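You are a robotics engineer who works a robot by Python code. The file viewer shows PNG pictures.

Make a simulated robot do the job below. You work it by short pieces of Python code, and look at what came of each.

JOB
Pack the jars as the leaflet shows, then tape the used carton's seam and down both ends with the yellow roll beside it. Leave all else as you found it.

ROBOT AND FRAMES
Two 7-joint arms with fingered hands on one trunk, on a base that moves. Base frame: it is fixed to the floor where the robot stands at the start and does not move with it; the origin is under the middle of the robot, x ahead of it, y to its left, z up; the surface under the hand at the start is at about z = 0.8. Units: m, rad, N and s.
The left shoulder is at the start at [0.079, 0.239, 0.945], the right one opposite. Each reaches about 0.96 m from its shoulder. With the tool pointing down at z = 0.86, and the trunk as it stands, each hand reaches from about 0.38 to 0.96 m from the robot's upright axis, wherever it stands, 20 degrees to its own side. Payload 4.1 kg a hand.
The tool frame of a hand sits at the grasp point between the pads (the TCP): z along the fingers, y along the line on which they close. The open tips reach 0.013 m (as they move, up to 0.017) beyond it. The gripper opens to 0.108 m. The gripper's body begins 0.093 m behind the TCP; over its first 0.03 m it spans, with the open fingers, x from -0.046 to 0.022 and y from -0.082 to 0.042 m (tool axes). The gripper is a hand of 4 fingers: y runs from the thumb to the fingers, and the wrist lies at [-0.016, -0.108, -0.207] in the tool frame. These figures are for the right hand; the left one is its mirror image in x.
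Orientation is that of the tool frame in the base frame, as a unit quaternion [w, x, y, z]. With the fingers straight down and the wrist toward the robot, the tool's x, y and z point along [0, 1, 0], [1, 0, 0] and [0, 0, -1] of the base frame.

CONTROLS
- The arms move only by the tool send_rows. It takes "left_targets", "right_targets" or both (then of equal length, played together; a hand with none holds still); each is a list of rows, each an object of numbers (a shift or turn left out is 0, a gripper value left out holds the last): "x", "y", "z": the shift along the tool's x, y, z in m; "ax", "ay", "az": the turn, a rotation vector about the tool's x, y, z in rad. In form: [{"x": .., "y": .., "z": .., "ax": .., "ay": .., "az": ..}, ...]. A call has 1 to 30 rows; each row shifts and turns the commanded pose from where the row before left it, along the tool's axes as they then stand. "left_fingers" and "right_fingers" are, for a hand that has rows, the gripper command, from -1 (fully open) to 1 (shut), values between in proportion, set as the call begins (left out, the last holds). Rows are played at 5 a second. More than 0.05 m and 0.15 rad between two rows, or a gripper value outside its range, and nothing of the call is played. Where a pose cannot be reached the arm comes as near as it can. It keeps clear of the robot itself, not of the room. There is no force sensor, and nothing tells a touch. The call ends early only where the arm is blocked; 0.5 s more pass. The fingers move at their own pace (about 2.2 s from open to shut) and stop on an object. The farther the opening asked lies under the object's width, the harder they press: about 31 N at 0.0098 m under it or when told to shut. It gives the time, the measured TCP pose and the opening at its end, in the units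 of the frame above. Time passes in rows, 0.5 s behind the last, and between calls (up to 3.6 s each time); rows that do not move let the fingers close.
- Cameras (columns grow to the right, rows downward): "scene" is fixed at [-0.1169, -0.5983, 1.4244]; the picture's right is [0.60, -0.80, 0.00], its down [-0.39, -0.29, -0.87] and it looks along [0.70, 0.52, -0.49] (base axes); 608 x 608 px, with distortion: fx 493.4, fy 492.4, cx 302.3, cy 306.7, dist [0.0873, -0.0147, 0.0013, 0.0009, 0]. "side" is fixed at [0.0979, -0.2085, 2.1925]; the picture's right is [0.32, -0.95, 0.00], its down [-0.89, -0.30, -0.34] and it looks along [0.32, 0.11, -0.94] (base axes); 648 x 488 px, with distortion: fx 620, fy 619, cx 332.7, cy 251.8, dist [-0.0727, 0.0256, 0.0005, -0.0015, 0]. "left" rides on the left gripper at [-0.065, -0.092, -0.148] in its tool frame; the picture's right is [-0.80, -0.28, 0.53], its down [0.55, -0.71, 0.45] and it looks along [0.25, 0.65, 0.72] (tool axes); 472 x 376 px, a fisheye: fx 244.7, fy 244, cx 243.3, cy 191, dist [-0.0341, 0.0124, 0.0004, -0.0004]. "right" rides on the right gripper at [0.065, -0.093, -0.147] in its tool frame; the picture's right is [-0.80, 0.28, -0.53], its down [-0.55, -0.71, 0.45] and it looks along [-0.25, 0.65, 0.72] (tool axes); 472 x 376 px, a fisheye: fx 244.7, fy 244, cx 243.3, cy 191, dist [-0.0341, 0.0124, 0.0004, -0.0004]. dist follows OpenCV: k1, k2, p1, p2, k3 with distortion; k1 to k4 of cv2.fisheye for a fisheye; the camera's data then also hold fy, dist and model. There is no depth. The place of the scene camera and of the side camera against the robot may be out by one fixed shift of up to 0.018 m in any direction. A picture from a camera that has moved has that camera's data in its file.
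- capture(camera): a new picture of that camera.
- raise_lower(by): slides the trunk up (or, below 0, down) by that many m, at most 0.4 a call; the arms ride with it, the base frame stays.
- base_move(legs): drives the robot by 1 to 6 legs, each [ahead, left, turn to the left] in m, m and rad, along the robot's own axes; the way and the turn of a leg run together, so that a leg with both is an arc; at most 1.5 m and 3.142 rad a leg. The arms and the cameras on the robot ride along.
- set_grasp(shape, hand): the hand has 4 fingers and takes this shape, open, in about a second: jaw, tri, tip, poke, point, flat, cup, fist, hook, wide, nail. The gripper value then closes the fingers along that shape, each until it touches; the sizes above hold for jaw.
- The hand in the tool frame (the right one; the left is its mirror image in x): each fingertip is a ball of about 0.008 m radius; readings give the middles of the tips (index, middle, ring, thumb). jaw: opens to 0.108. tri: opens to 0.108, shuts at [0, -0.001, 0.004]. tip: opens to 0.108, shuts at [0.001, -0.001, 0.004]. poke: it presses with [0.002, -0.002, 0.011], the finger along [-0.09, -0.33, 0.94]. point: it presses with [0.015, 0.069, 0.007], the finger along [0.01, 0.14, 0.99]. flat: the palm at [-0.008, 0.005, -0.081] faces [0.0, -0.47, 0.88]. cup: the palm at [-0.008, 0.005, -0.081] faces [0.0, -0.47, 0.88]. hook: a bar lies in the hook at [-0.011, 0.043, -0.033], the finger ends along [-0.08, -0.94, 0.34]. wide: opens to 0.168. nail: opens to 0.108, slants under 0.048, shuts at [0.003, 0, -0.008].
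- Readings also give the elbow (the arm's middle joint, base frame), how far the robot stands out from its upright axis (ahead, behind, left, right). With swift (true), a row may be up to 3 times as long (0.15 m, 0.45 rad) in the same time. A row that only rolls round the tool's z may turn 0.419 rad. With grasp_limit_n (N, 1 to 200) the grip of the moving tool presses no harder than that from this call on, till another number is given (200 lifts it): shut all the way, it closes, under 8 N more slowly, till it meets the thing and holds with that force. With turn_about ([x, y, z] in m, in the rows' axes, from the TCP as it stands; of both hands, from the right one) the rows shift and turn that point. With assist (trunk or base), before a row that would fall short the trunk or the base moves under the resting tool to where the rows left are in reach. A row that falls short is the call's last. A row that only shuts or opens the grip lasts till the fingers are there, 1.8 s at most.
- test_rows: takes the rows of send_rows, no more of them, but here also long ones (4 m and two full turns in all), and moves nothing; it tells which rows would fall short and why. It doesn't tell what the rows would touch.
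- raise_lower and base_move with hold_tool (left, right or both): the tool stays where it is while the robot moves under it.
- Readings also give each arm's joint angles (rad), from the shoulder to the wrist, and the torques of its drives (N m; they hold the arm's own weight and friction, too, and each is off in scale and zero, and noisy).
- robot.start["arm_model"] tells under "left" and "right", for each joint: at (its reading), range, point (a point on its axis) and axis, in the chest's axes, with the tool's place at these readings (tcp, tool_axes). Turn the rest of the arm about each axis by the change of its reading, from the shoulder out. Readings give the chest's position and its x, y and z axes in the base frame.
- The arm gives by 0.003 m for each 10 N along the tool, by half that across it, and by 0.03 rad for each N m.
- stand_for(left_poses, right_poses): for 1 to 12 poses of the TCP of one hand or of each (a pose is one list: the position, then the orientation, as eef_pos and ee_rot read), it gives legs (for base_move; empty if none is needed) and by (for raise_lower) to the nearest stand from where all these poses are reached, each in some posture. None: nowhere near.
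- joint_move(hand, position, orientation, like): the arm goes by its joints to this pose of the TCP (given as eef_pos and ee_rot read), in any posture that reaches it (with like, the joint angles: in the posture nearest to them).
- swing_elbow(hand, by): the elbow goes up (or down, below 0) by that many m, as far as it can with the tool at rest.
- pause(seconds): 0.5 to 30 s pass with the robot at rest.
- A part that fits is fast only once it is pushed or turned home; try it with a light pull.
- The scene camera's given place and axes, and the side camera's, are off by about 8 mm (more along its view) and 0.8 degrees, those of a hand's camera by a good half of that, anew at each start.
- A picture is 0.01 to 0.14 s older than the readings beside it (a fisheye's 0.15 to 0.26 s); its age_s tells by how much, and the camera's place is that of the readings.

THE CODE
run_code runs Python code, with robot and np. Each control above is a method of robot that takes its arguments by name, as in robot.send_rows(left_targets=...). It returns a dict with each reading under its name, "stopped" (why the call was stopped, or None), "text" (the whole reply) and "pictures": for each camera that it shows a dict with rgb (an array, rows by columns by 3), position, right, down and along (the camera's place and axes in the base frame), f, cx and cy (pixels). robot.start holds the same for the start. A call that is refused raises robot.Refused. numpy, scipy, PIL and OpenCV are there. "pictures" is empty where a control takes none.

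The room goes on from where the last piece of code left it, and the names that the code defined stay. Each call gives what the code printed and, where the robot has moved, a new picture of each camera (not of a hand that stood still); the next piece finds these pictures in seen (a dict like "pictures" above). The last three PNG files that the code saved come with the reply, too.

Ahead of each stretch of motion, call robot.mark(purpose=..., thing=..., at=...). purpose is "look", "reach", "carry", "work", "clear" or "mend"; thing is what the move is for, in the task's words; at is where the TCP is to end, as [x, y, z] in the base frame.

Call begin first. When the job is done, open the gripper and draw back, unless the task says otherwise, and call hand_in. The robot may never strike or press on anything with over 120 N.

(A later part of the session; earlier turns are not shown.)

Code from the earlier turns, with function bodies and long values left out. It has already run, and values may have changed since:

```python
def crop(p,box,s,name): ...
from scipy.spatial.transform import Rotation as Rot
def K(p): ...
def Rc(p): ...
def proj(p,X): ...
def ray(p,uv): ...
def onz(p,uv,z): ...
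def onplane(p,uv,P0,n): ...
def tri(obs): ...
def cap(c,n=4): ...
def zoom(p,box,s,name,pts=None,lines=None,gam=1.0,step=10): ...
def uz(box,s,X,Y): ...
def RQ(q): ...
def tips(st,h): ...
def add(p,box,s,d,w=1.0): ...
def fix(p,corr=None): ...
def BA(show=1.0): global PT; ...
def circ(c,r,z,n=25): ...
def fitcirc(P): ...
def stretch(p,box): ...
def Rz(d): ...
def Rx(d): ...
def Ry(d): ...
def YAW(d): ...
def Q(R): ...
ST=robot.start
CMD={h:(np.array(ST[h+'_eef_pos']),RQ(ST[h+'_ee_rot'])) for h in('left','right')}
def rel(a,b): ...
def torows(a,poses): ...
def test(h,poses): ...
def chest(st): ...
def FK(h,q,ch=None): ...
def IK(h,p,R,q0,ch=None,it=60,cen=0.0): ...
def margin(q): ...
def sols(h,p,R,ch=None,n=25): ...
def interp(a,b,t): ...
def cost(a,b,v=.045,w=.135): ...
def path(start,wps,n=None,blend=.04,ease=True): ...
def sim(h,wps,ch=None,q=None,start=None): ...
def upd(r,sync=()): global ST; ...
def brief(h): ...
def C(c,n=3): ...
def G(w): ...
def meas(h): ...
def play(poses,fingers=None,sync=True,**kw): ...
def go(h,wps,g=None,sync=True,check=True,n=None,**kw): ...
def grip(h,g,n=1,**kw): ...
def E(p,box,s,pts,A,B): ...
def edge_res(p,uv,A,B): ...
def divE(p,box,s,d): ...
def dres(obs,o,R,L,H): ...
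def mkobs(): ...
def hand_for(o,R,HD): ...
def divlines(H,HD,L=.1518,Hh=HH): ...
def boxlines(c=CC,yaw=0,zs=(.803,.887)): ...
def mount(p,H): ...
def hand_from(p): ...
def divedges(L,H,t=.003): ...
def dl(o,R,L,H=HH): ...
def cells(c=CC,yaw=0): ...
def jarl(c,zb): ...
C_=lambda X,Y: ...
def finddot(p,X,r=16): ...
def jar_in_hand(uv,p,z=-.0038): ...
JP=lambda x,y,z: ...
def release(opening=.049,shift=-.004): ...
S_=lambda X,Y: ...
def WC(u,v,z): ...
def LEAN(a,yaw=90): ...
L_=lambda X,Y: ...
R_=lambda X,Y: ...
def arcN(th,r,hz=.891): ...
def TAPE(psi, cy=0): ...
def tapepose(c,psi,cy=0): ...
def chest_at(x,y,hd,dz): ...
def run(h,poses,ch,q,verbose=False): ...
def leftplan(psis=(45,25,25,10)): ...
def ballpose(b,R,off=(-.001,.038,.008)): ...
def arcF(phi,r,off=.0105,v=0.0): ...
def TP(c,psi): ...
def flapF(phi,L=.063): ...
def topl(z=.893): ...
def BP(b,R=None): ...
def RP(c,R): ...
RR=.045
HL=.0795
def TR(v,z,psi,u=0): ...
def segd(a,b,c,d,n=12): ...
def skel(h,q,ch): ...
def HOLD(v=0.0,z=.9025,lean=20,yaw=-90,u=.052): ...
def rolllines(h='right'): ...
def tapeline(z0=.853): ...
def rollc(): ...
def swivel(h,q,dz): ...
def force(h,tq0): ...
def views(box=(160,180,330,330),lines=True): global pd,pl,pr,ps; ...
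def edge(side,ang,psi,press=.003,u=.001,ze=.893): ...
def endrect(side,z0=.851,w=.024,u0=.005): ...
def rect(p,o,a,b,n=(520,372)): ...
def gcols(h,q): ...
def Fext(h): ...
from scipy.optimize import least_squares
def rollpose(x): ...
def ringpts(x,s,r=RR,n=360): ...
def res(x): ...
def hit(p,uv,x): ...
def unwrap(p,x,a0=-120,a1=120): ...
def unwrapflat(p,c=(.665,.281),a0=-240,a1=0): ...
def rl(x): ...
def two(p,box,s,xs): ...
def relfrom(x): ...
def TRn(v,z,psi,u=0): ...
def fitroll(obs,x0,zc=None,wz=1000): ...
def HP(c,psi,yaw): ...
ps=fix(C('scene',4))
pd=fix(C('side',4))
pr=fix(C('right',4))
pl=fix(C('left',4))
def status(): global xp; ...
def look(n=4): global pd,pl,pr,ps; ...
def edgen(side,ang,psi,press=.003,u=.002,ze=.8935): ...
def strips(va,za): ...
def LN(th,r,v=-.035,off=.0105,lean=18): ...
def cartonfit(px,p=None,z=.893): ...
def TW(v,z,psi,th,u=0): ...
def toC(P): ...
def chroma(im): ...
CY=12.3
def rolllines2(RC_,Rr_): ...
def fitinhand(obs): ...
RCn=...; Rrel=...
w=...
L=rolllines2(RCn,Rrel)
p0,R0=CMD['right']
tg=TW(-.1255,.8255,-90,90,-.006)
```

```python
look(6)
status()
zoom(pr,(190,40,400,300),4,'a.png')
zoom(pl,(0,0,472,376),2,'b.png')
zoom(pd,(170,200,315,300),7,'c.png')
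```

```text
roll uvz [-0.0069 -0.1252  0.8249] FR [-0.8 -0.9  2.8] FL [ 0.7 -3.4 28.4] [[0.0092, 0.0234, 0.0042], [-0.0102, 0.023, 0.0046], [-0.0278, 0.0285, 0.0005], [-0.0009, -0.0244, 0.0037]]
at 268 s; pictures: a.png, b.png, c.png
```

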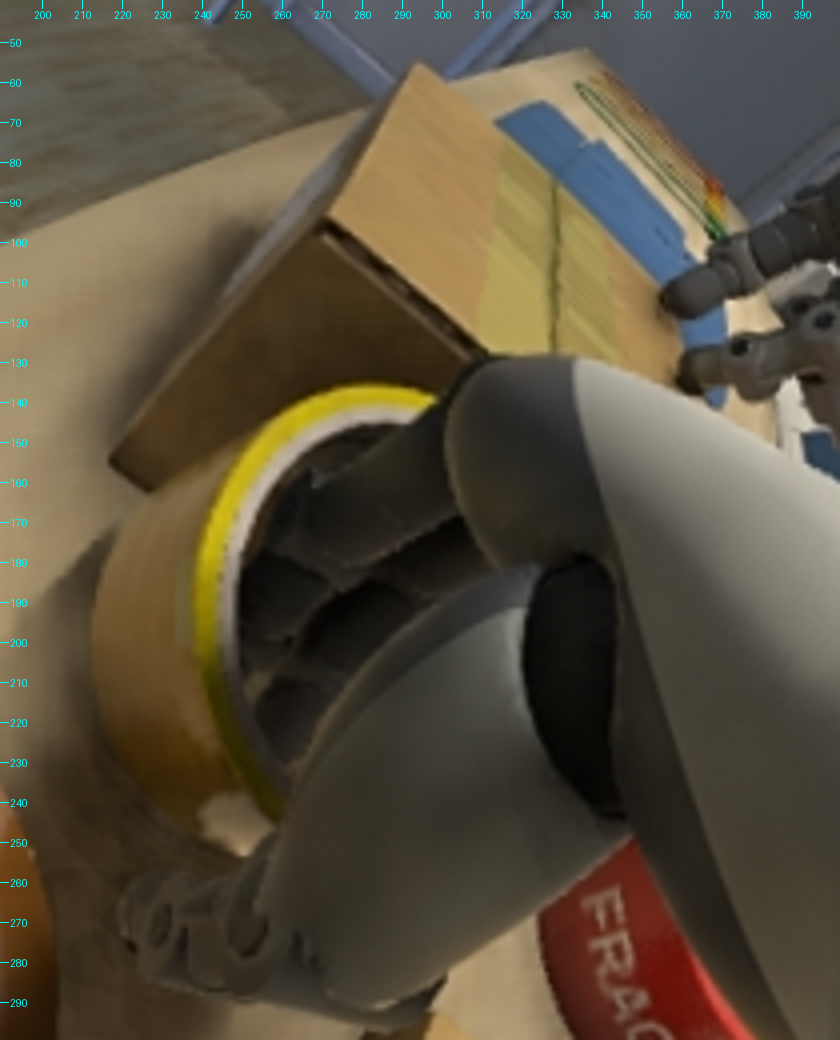

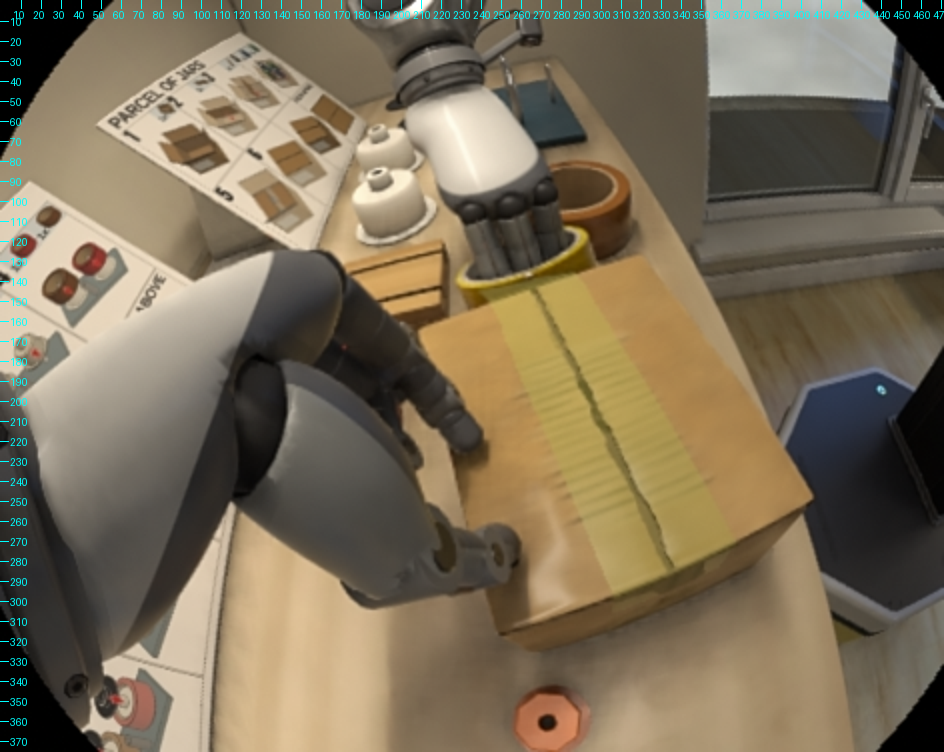

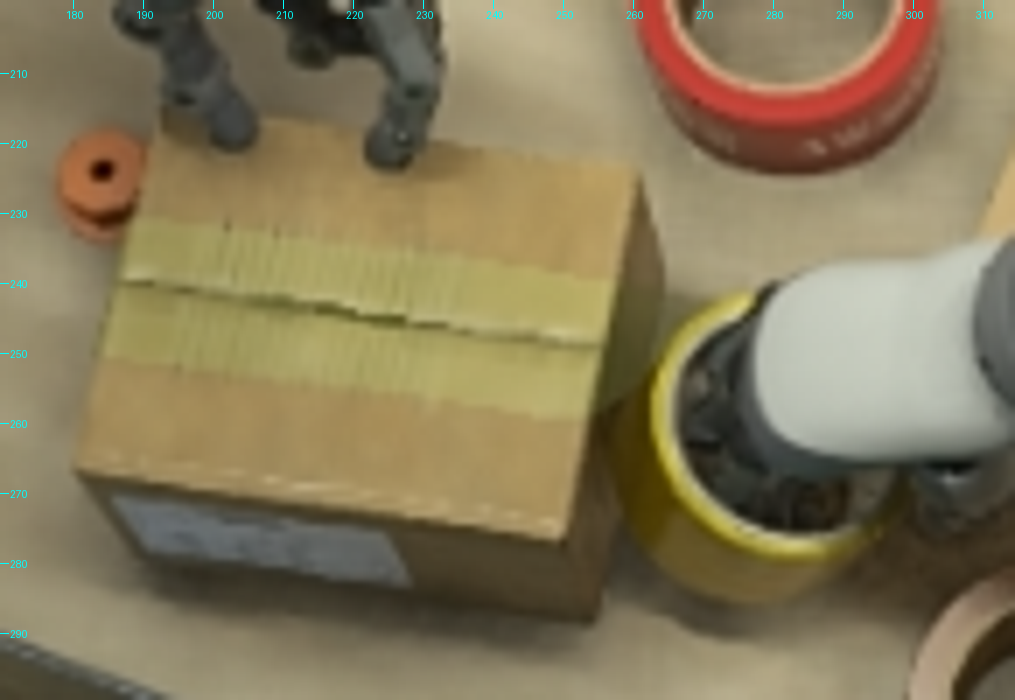

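```python
pl=fix(C('left',10))
vs=np.arange(-.08,.081,.02)
zoom(pl,(225,120,385,315),6,'a.png',pts=[WC(.035,v,.8945) for v in vs])
zoom(pr,(280,50,380,140),10,'b.png',pts=[WC(-.035,v,.8945) for v in vs])
ps=fix(C('scene',10))
zoom(ps,(130,285,240,350),9,'c.png',pts=[WC(-.035,v,.8945) for v in vs])
```

```text
at 268 s; pictures: a.png, b.png, c.png
```

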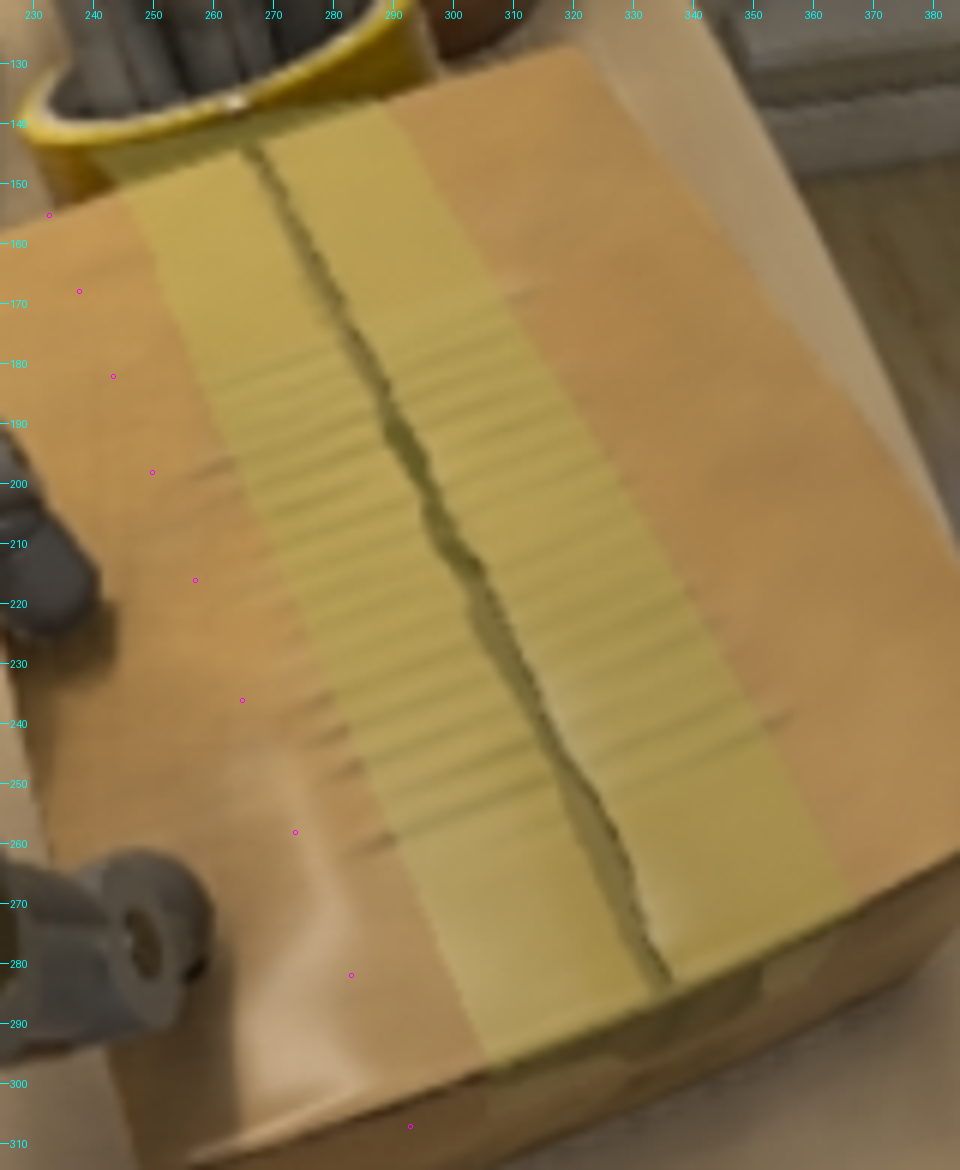

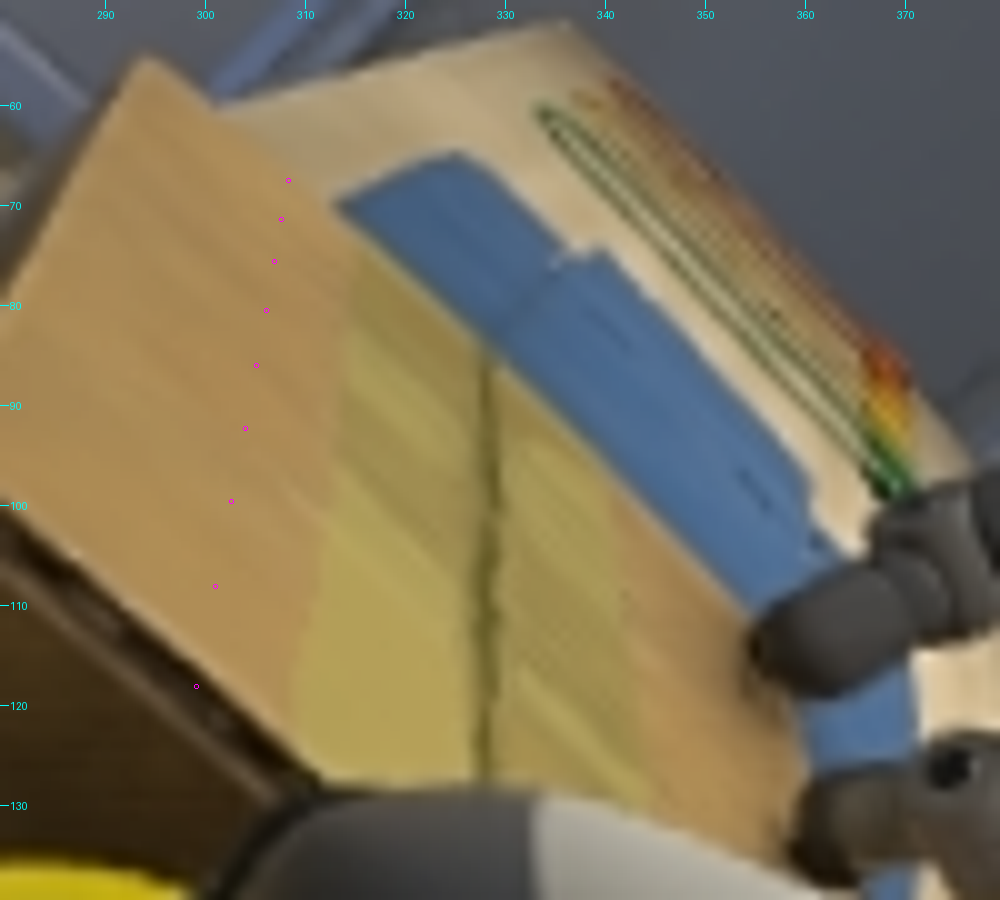

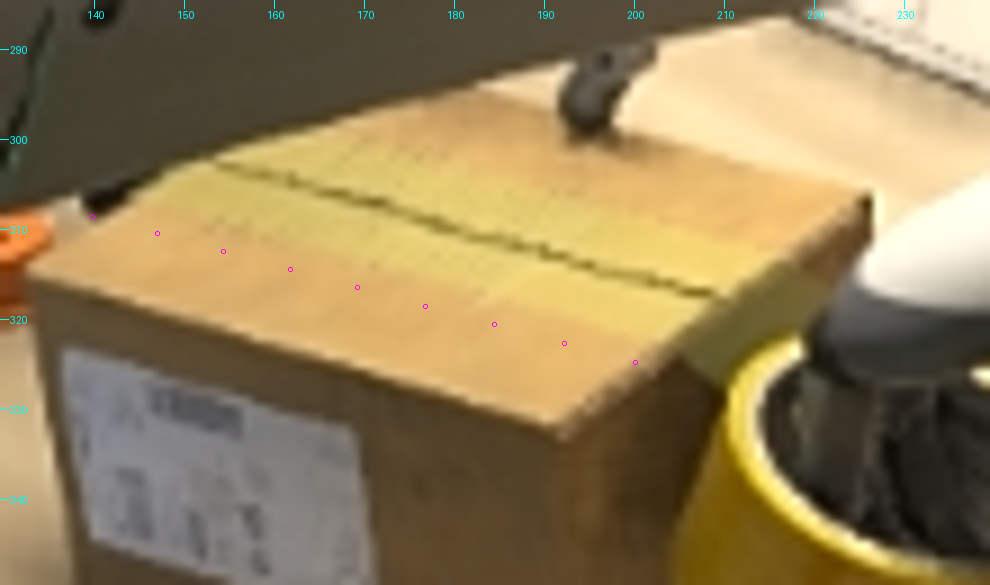

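```python
obs=[(pd,np.array([(263,256),(265,248),(269,244),(276,241.5),(264,265),(268,272),(275,277),(283,279),(290,278),(296,273)]),-.024,1),
(ps,np.array([(210.5,331),(212,325),(217,321.5),(213,338),(219,344),(228,348),(237,348.7),(245,347)]),-.024,1),
(ps,np.array([(204.7,347),(207,355),(214,361),(222,364.5),(230,365.3)]),.024,1),
(pr,np.array([(298,138),(282,135.5),(265,140),(250,152),(241,170),(238,190),(241,212),(250,235),(257,245)]),-.024,.5),
(pr,np.array([(212.5,195),(215,215),(225,235),(217,175)]),.024,.5)]
rc,rr=fitinhand(obs)
p,R=meas('right'); c=p+R@rc; print('uvz',toC(c),'axis(uvz)',Rz(-CY)@R@rr[:,2])
L=rolllines2(rc,rr)
print('zmin',min(x[2] for x in L[2]),'vmax',max(toC(x)[1] for l in L for x in l))
zoom(ps,(180,290,290,380),8,'a.png',lines=L+[topl(.8945)])
zoom(pr,(190,40,400,300),4,'b.png',lines=L+[topl(.8945)])
zoom(pl,(200,90,320,170),8,'c.png',lines=L+[topl(.8945)])
```

```text
[-0.0077  0.0364 -0.0239] [-20.8   3.4] [0.4 0.4 0.3 0.2 0.2 0.1 0.  0.  0.2 0.6 0.4 0.2 0.3 0.  0.3 0.1 0.5 0.6 0.9 0.1 0.1 0.3 0.1 0.1 0.  0.1 0.3 0.1 0.1 0.3 0.2 0.6 0.1 0.4 0.6 0.7]
uvz [-0.013  -0.131   0.8525] axis(uvz) [-0.0506  0.3757 -0.9254]
zmin 0.8132301239894256 vmax -0.08029606552442084
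at 268 s; pictures: a.png, b.png, c.png
```

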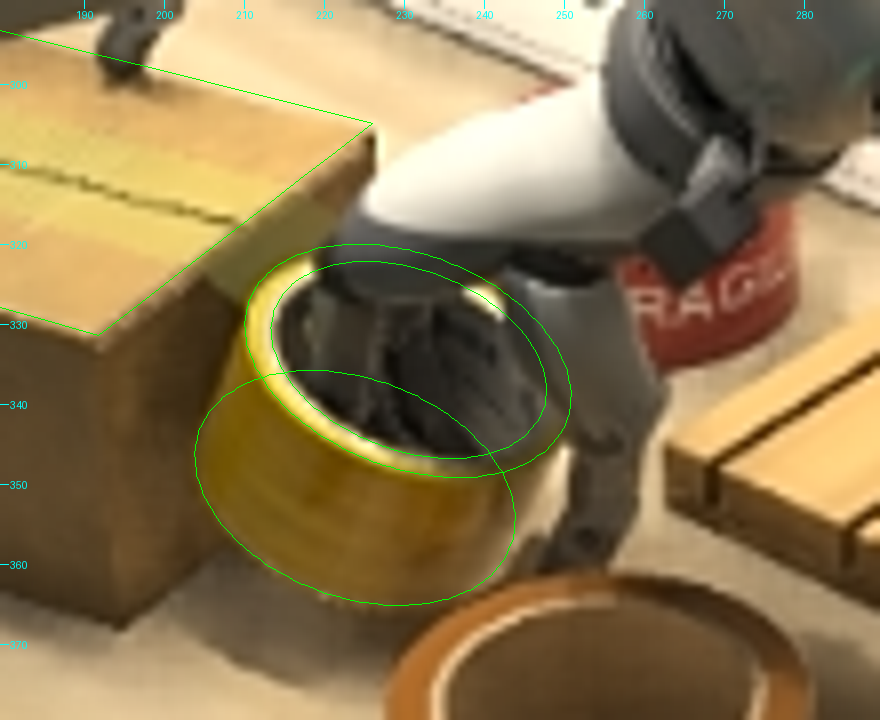

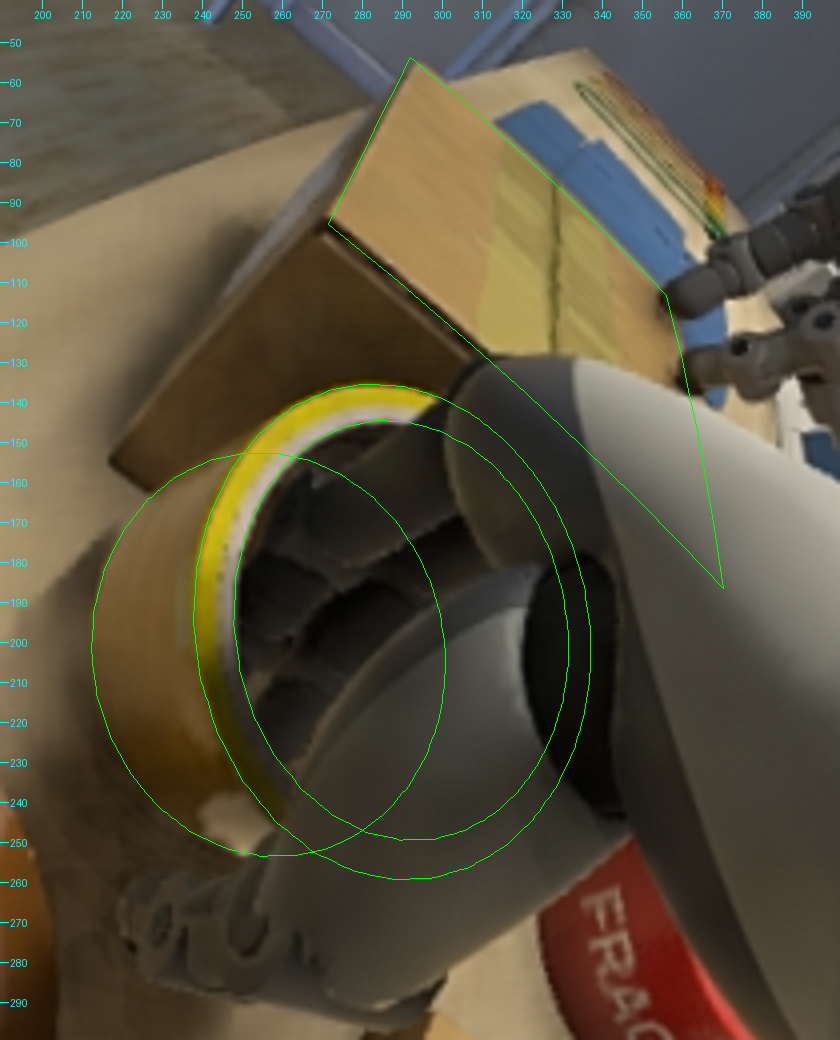

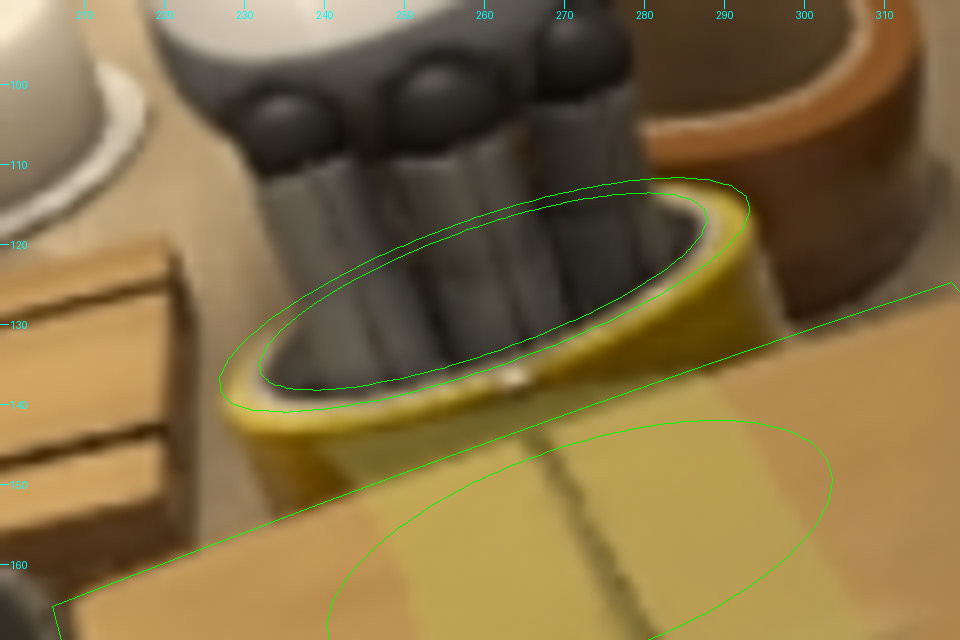

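```python
p0,R0=CMD['right']
tg=(p0+np.array([0,0,.009])+Rz(CY)@np.array([0,-.002,0]),R0)
robot.mark(purpose='mend',thing='yellow roll',at=[float(x) for x in tg[0]])
go('right',[(tg[0],tg[1],.005)],g=1,sync=False,grasp_limit_n=60)
grip('right',1)
look(4); status()
L=rolllines2(RCn,Rrel)
zoom(ps,(180,290,290,380),8,'a.png',lines=L)
zoom(pr,(190,40,400,300),4,'b.png',lines=L)
zoom(pd,(230,210,330,300),9,'c.png',lines=L)
```

```text
right t 268.8 pos [0.5009, 0.0166, 0.8365] err mm [-0.4 -0.9 -0.8] rot err deg [0.1 0.3 0.1] w 0.0179 q [1.513, 0.656, -2.142, 1.255, -0.145, 0.703, 1.269] elbow [0.325, -0.2749, 1.2291] stopped None
right t 269.7 pos [0.5007, 0.0168, 0.8362] err mm [-0.6 -0.7 -1.1] rot err deg [0.1 0.3 0.1] w 0.013 q [1.513, 0.656, -2.142, 1.255, -0.145, 0.703, 1.269] elbow [0.325, -0.2749, 1.2291] stopped None
[[0.008, 0.0118, 0.004], [-0.0099, 0.0042, 0.004], [-0.0279, 0.0138, 0.0], [-0.0008, -0.0199, 0.0031]]
roll uvz [-0.0069 -0.1281  0.8334] FR [-0.7 -1.1  3.5] FL [ 0.5 -2.9 29.3] [[0.008, 0.0118, 0.004], [-0.0099, 0.0042, 0.004], [-0.0279, 0.0138, 0.0], [-0.0008, -0.0199, 0.0031]]
at 270 s; pictures: scene, right, side, a.png, b.png, c.png
```

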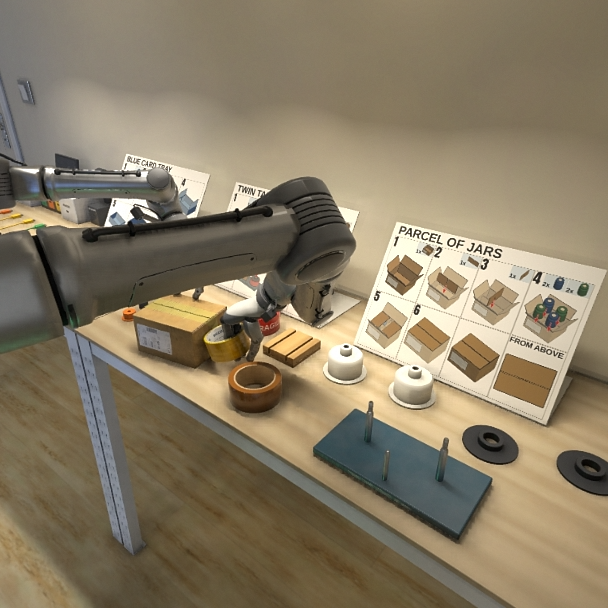

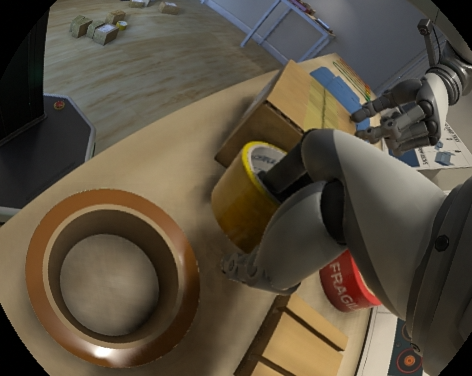

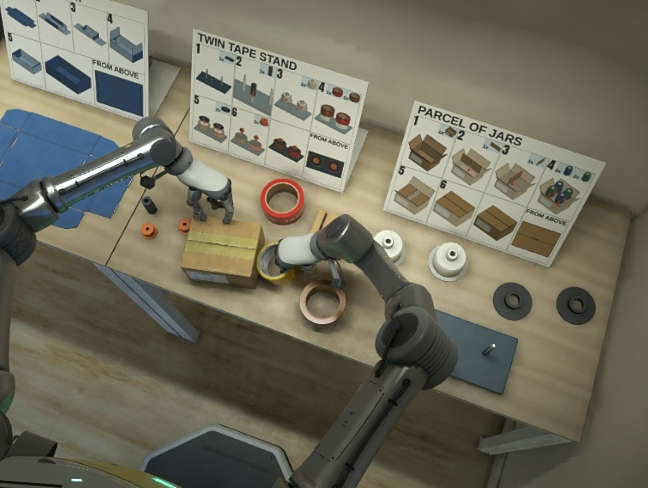

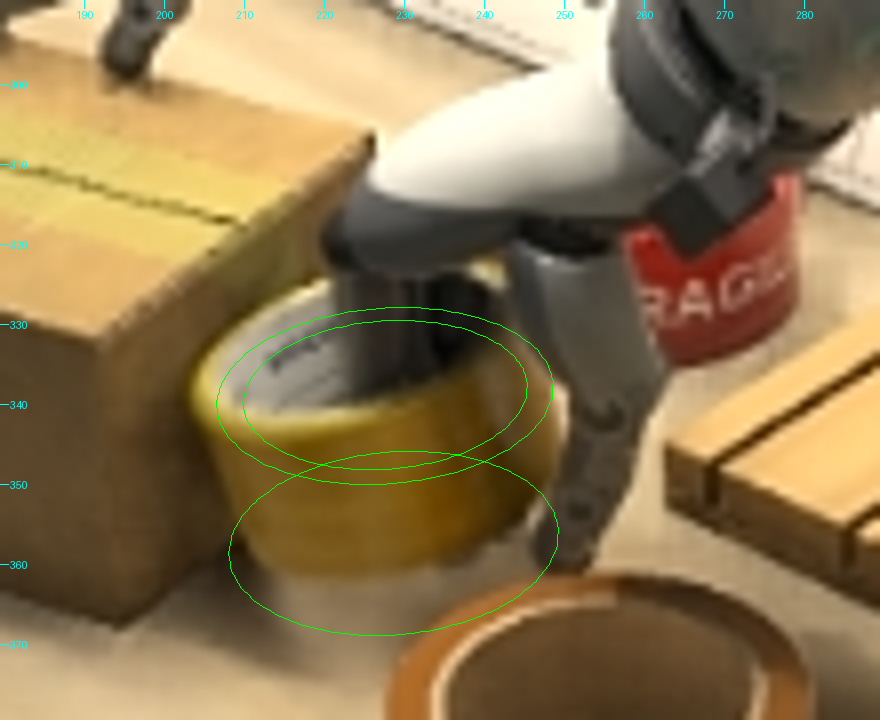

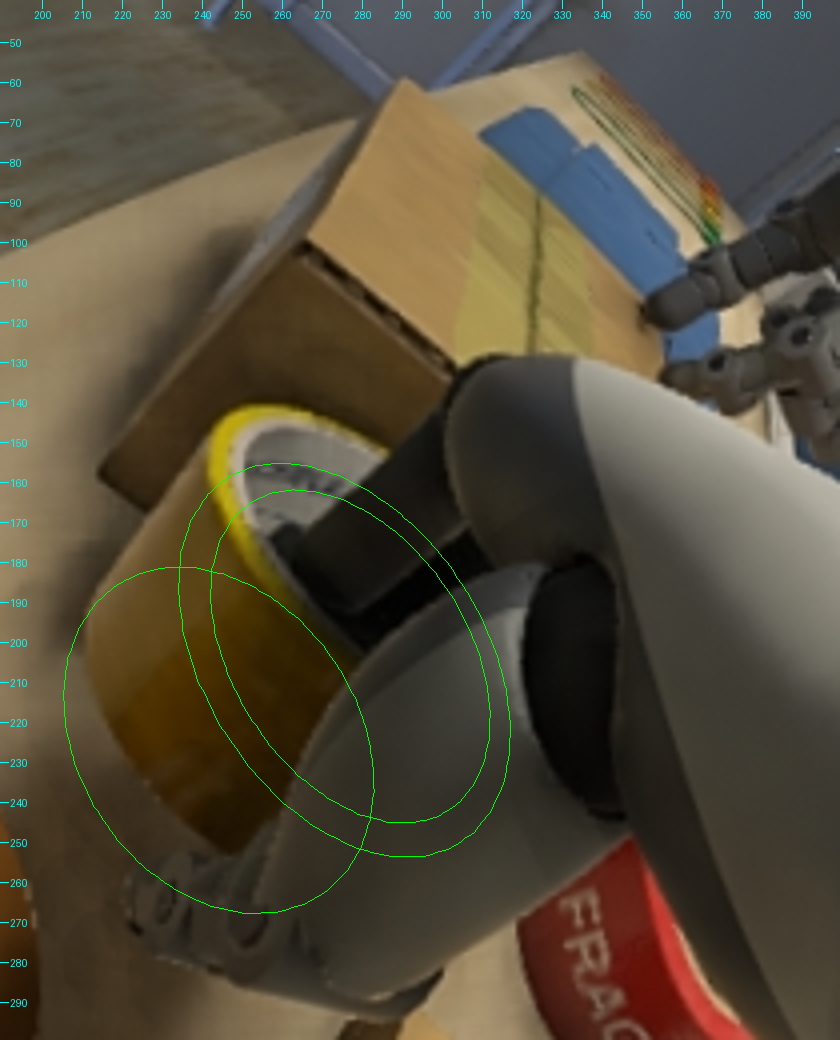

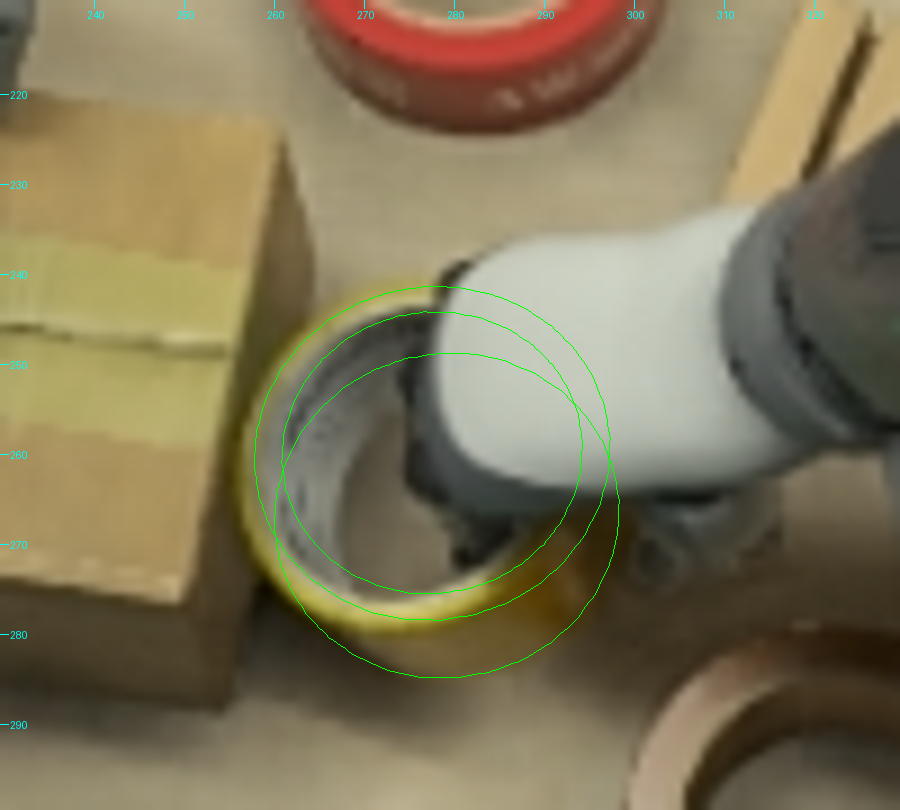

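```python
obs=[(pd,np.array([(255.5,262),(257,253),(262,246),(270,241.5),(257,270),(262,276),(270,279.5),(278,278.5),(285,274)]),-.024,1),
(ps,np.array([(203.5,338),(207,332),(214,327),(220,324.5),(206,342),(213,344),(222,343),(232,339.5),(239,335)]),-.024,1),
(ps,np.array([(211,358),(217,361.5),(226,361.3),(236,358),(244,353),(249,346)]),.024,1),
(pr,np.array([(286,152),(270,144),(255,140.5),(245,144),(241.5,153),(246,169),(256,184),(272,200)]),-.024,.5),
(pr,np.array([(211,197),(215,213),(228,235),(245,252)]),.024,.5)]
rc2,rr2=fitinhand(obs)
p,R=meas('right'); c=p+R@rc2; print('uvz',toC(c),'axis(uvz)',Rz(-CY)@R@rr2[:,2])
L=rolllines2(rc2,rr2)
print('zmin',min(x[2] for x in L[2]),'vmax',max(toC(x)[1] for l in L for x in l))
T=np.array(ST['right_fingertips']); 
for t in T:
    d=rr2.T@(t-rc2); print('tip r,ax',np.hypot(d[0],d[1]).round(4),d[2].round(4))
zoom(ps,(180,290,290,380),8,'a.png',lines=L+[topl(.8945)])
zoom(pr,(190,40,400,300),4,'b.png',lines=L+[topl(.8945)])
zoom(ps,(185,300,240,350),18,'c.png',gam=.7)
```

```text
[-0.0085  0.0414 -0.0175] [15.7 -5. ] [0.4 0.1 0.1 0.2 0.1 0.2 0.6 0.3 0.3 0.7 0.8 0.9 1.2 0.5 0.3 0.7 1.1 1.2 0.4 0.7 0.6 0.7 0.7 0.9 0.2 0.2 0.4 0.3 0.1 0.2 0.  0.4 0.1 1.  1.  0.1]
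uvz [-0.0122 -0.1288  0.8547] axis(uvz) [ 0.0952 -0.2481 -0.9641]
zmin 0.8196322285029723 vmax -0.07924897848439356
tip r,ax 0.0295 0.0272
tip r,ax 0.0299 0.0308
tip r,ax 0.0278 0.0259
tip r,ax 0.0544 0.0357
at 270 s; pictures: a.png, b.png, c.png
```

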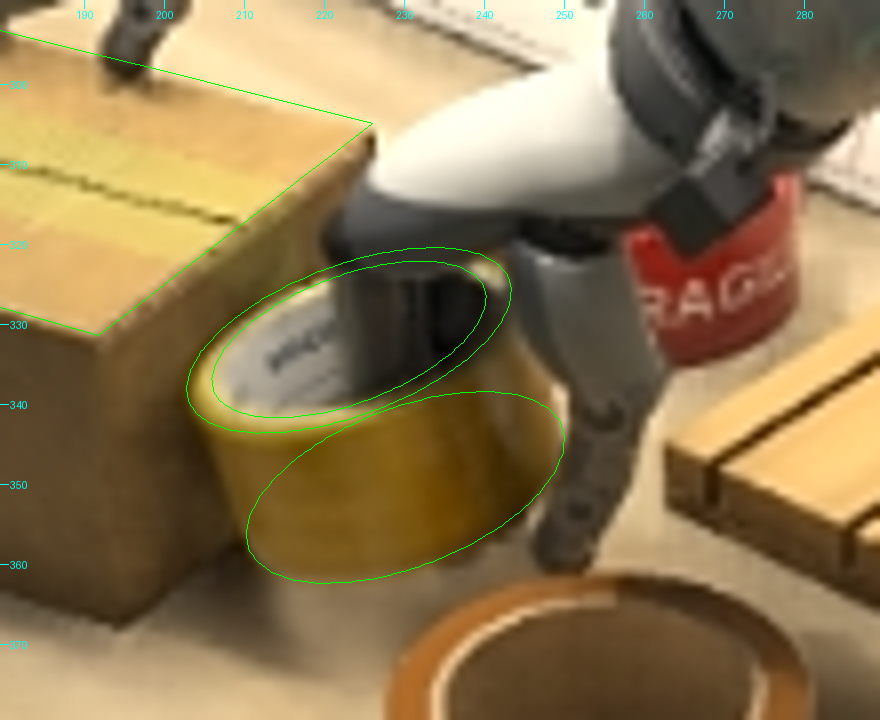

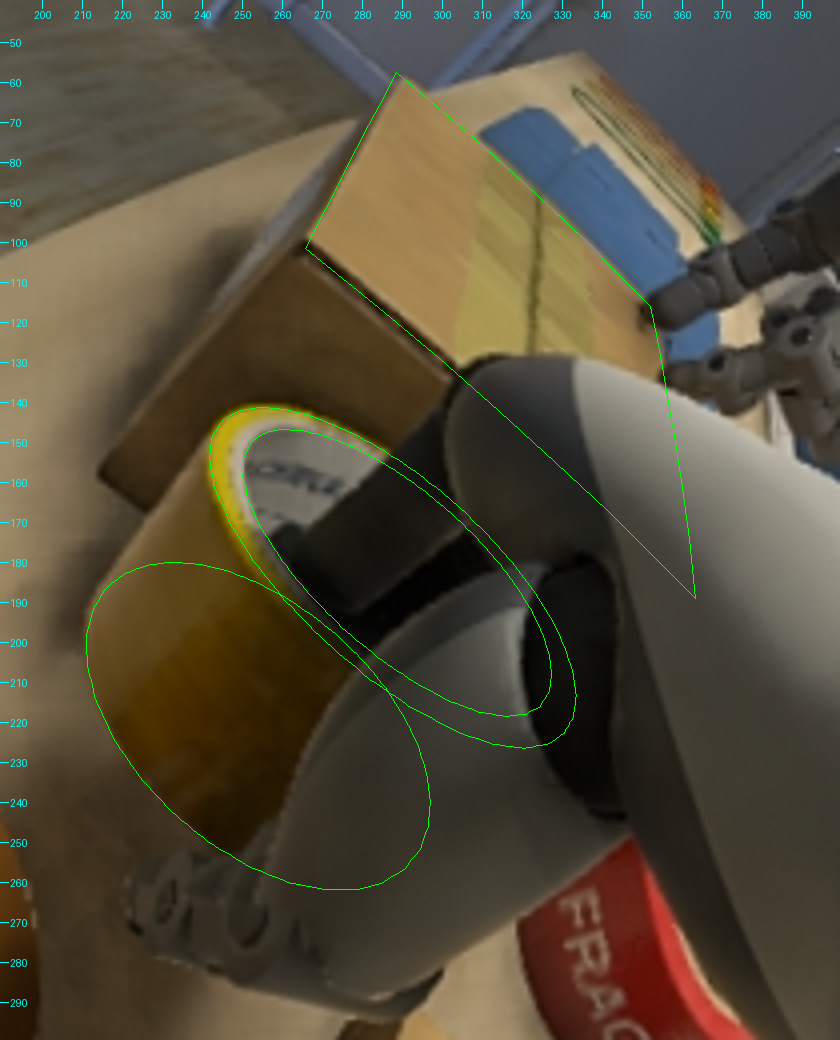

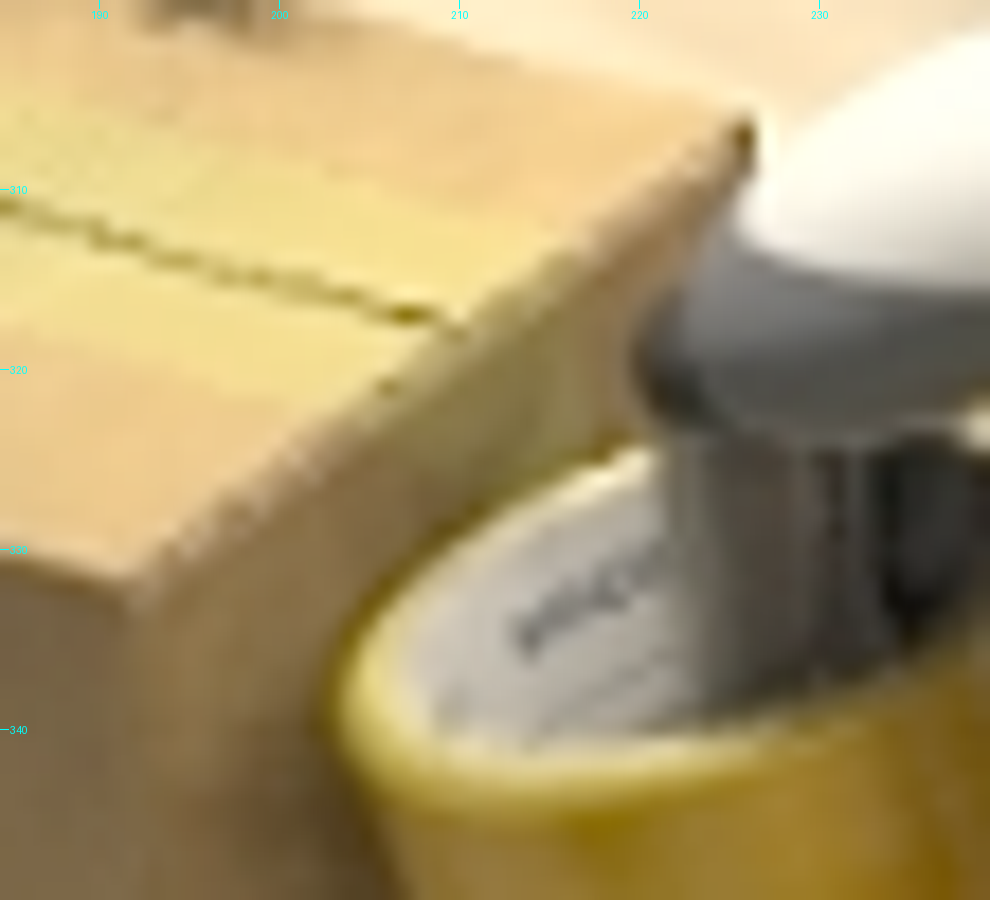

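```python
zoom(pd,(290,190,480,330),5,'a.png')
zoom(ps,(300,325,450,420),6,'b.png')
for nm,a,b in [('hub1 top',(345,346),(386,236)),('hub2 top',(415,367),(452,250))]:
    P=tri([(ps,a),(pd,b)]); print(nm,P)
p0,R0=CMD['right']
def RP(u,v,z,R=R0): return (WC(u,v,z)-R@rc2,R)
A=RP(-.045,-.130,.886); B=RP(-.015,-.275,.903); print(A[0],B[0],np.linalg.norm(A[0]-B[0]))
print(robot.test_rows(right_targets=torows(CMD['right'],[A,B]))['text'])
```

```text
hub1 top (array([ 0.642 , -0.1541,  0.8564]), [array([ 0.4, -0.1]), array([-0.4,  0.2])])
hub2 top (array([ 0.657 , -0.3077,  0.8625]), [array([ 0.4, -0.1]), array([-0.3,  0.1])])
[0.4689 0.0086 0.8675] [ 0.5291 -0.1267  0.8845] 0.1490436177768106
every row is in reach
right fingertips at the last pose, as now bent (base frame): [[0.519, -0.126, 0.881], [0.537, -0.123, 0.882], [0.553, -0.116, 0.885], [0.531, -0.142, 0.883]]
at 270 s; pictures: scene, side, a.png, b.png
```

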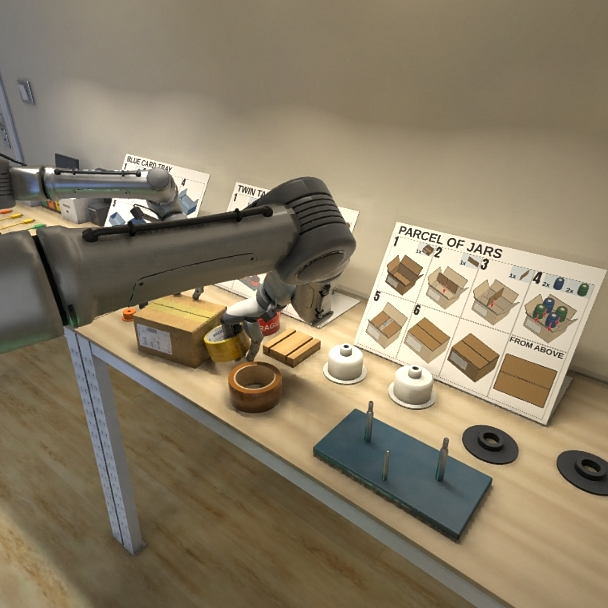

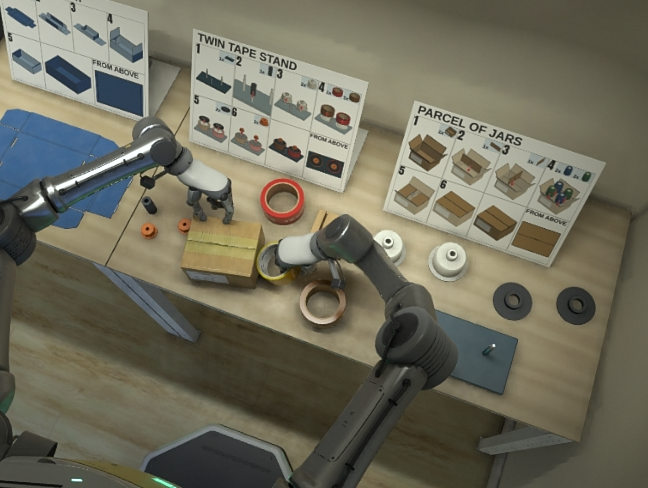

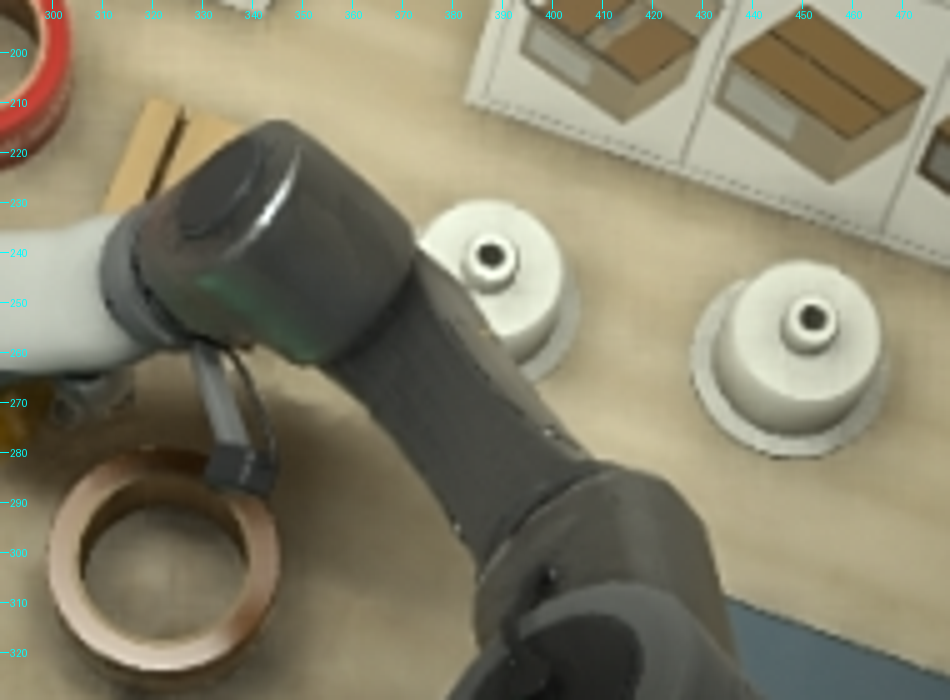

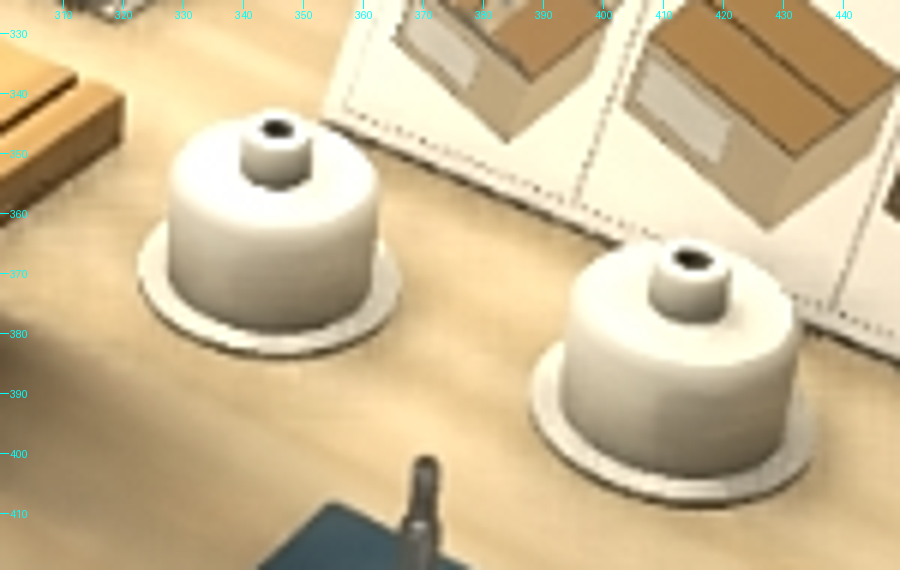

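```python
M=RP(-.02,-.133,.868)
ps_=path(CMD['right'],[(M[0],M[1],.02),(A[0],A[1],.02)])
print(len(ps_))
robot.mark(purpose='work',thing='tape strip (tear off the yellow roll)',at=[float(x) for x in B[0]])
r=play({'right':ps_+[A,B,B]},sync=False,swift=True)
print(r['text'][:300])
look(4); status()
L=rolllines2(rc2,rr2)
zoom(ps,(170,270,350,400),5,'a.png',lines=L+[topl(.8945)])
zoom(pr,(190,20,400,300),4,'b.png')
zoom(pd,(170,190,380,330),5,'c.png',lines=[topl(.8945)])
```

```text
4
right t 272.2 pos [0.531, -0.1312, 0.8852] err mm [ 1.9 -4.5  0.7] rot err deg [-0.  -0.1  0.2] w 0.0 q [1.511, 0.876, -2.149, 1.154, -0.169, 0.974, 1.141] elbow [0.2918, -0.3487, 1.2538] stopped None
time_s: 272.2
left_eef_pos: [0.535, 0.22, 0.9093]
left_ee_rot: [0.021, 0.979, 0.11, -0.172]
left_grip_width: 0.0335
left_shape: tip
left_fingertips: [[0.0005, 0.0247, 0.0052], [0.0098, -0.0041, -0.0511], [0.027, -0.0066, -0.0596], [0.0023, -0.0257, 0.003]]
left_joint angles: [1.182, 0.796, -1.112, 1
roll uvz [-0.0089 -0.2791  0.8824] FR [-1.   0.2  3.5] FL [ 1.4 -5.4 28.8] [[0.0087, 0.0015, 0.0039], [-0.0104, -0.0094, -0.0002], [-0.0282, 0.0008, 0.0003], [0.0012, -0.0074, 0.0011]]
at 272 s; pictures: scene, right, side, a.png, b.png, c.png
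```

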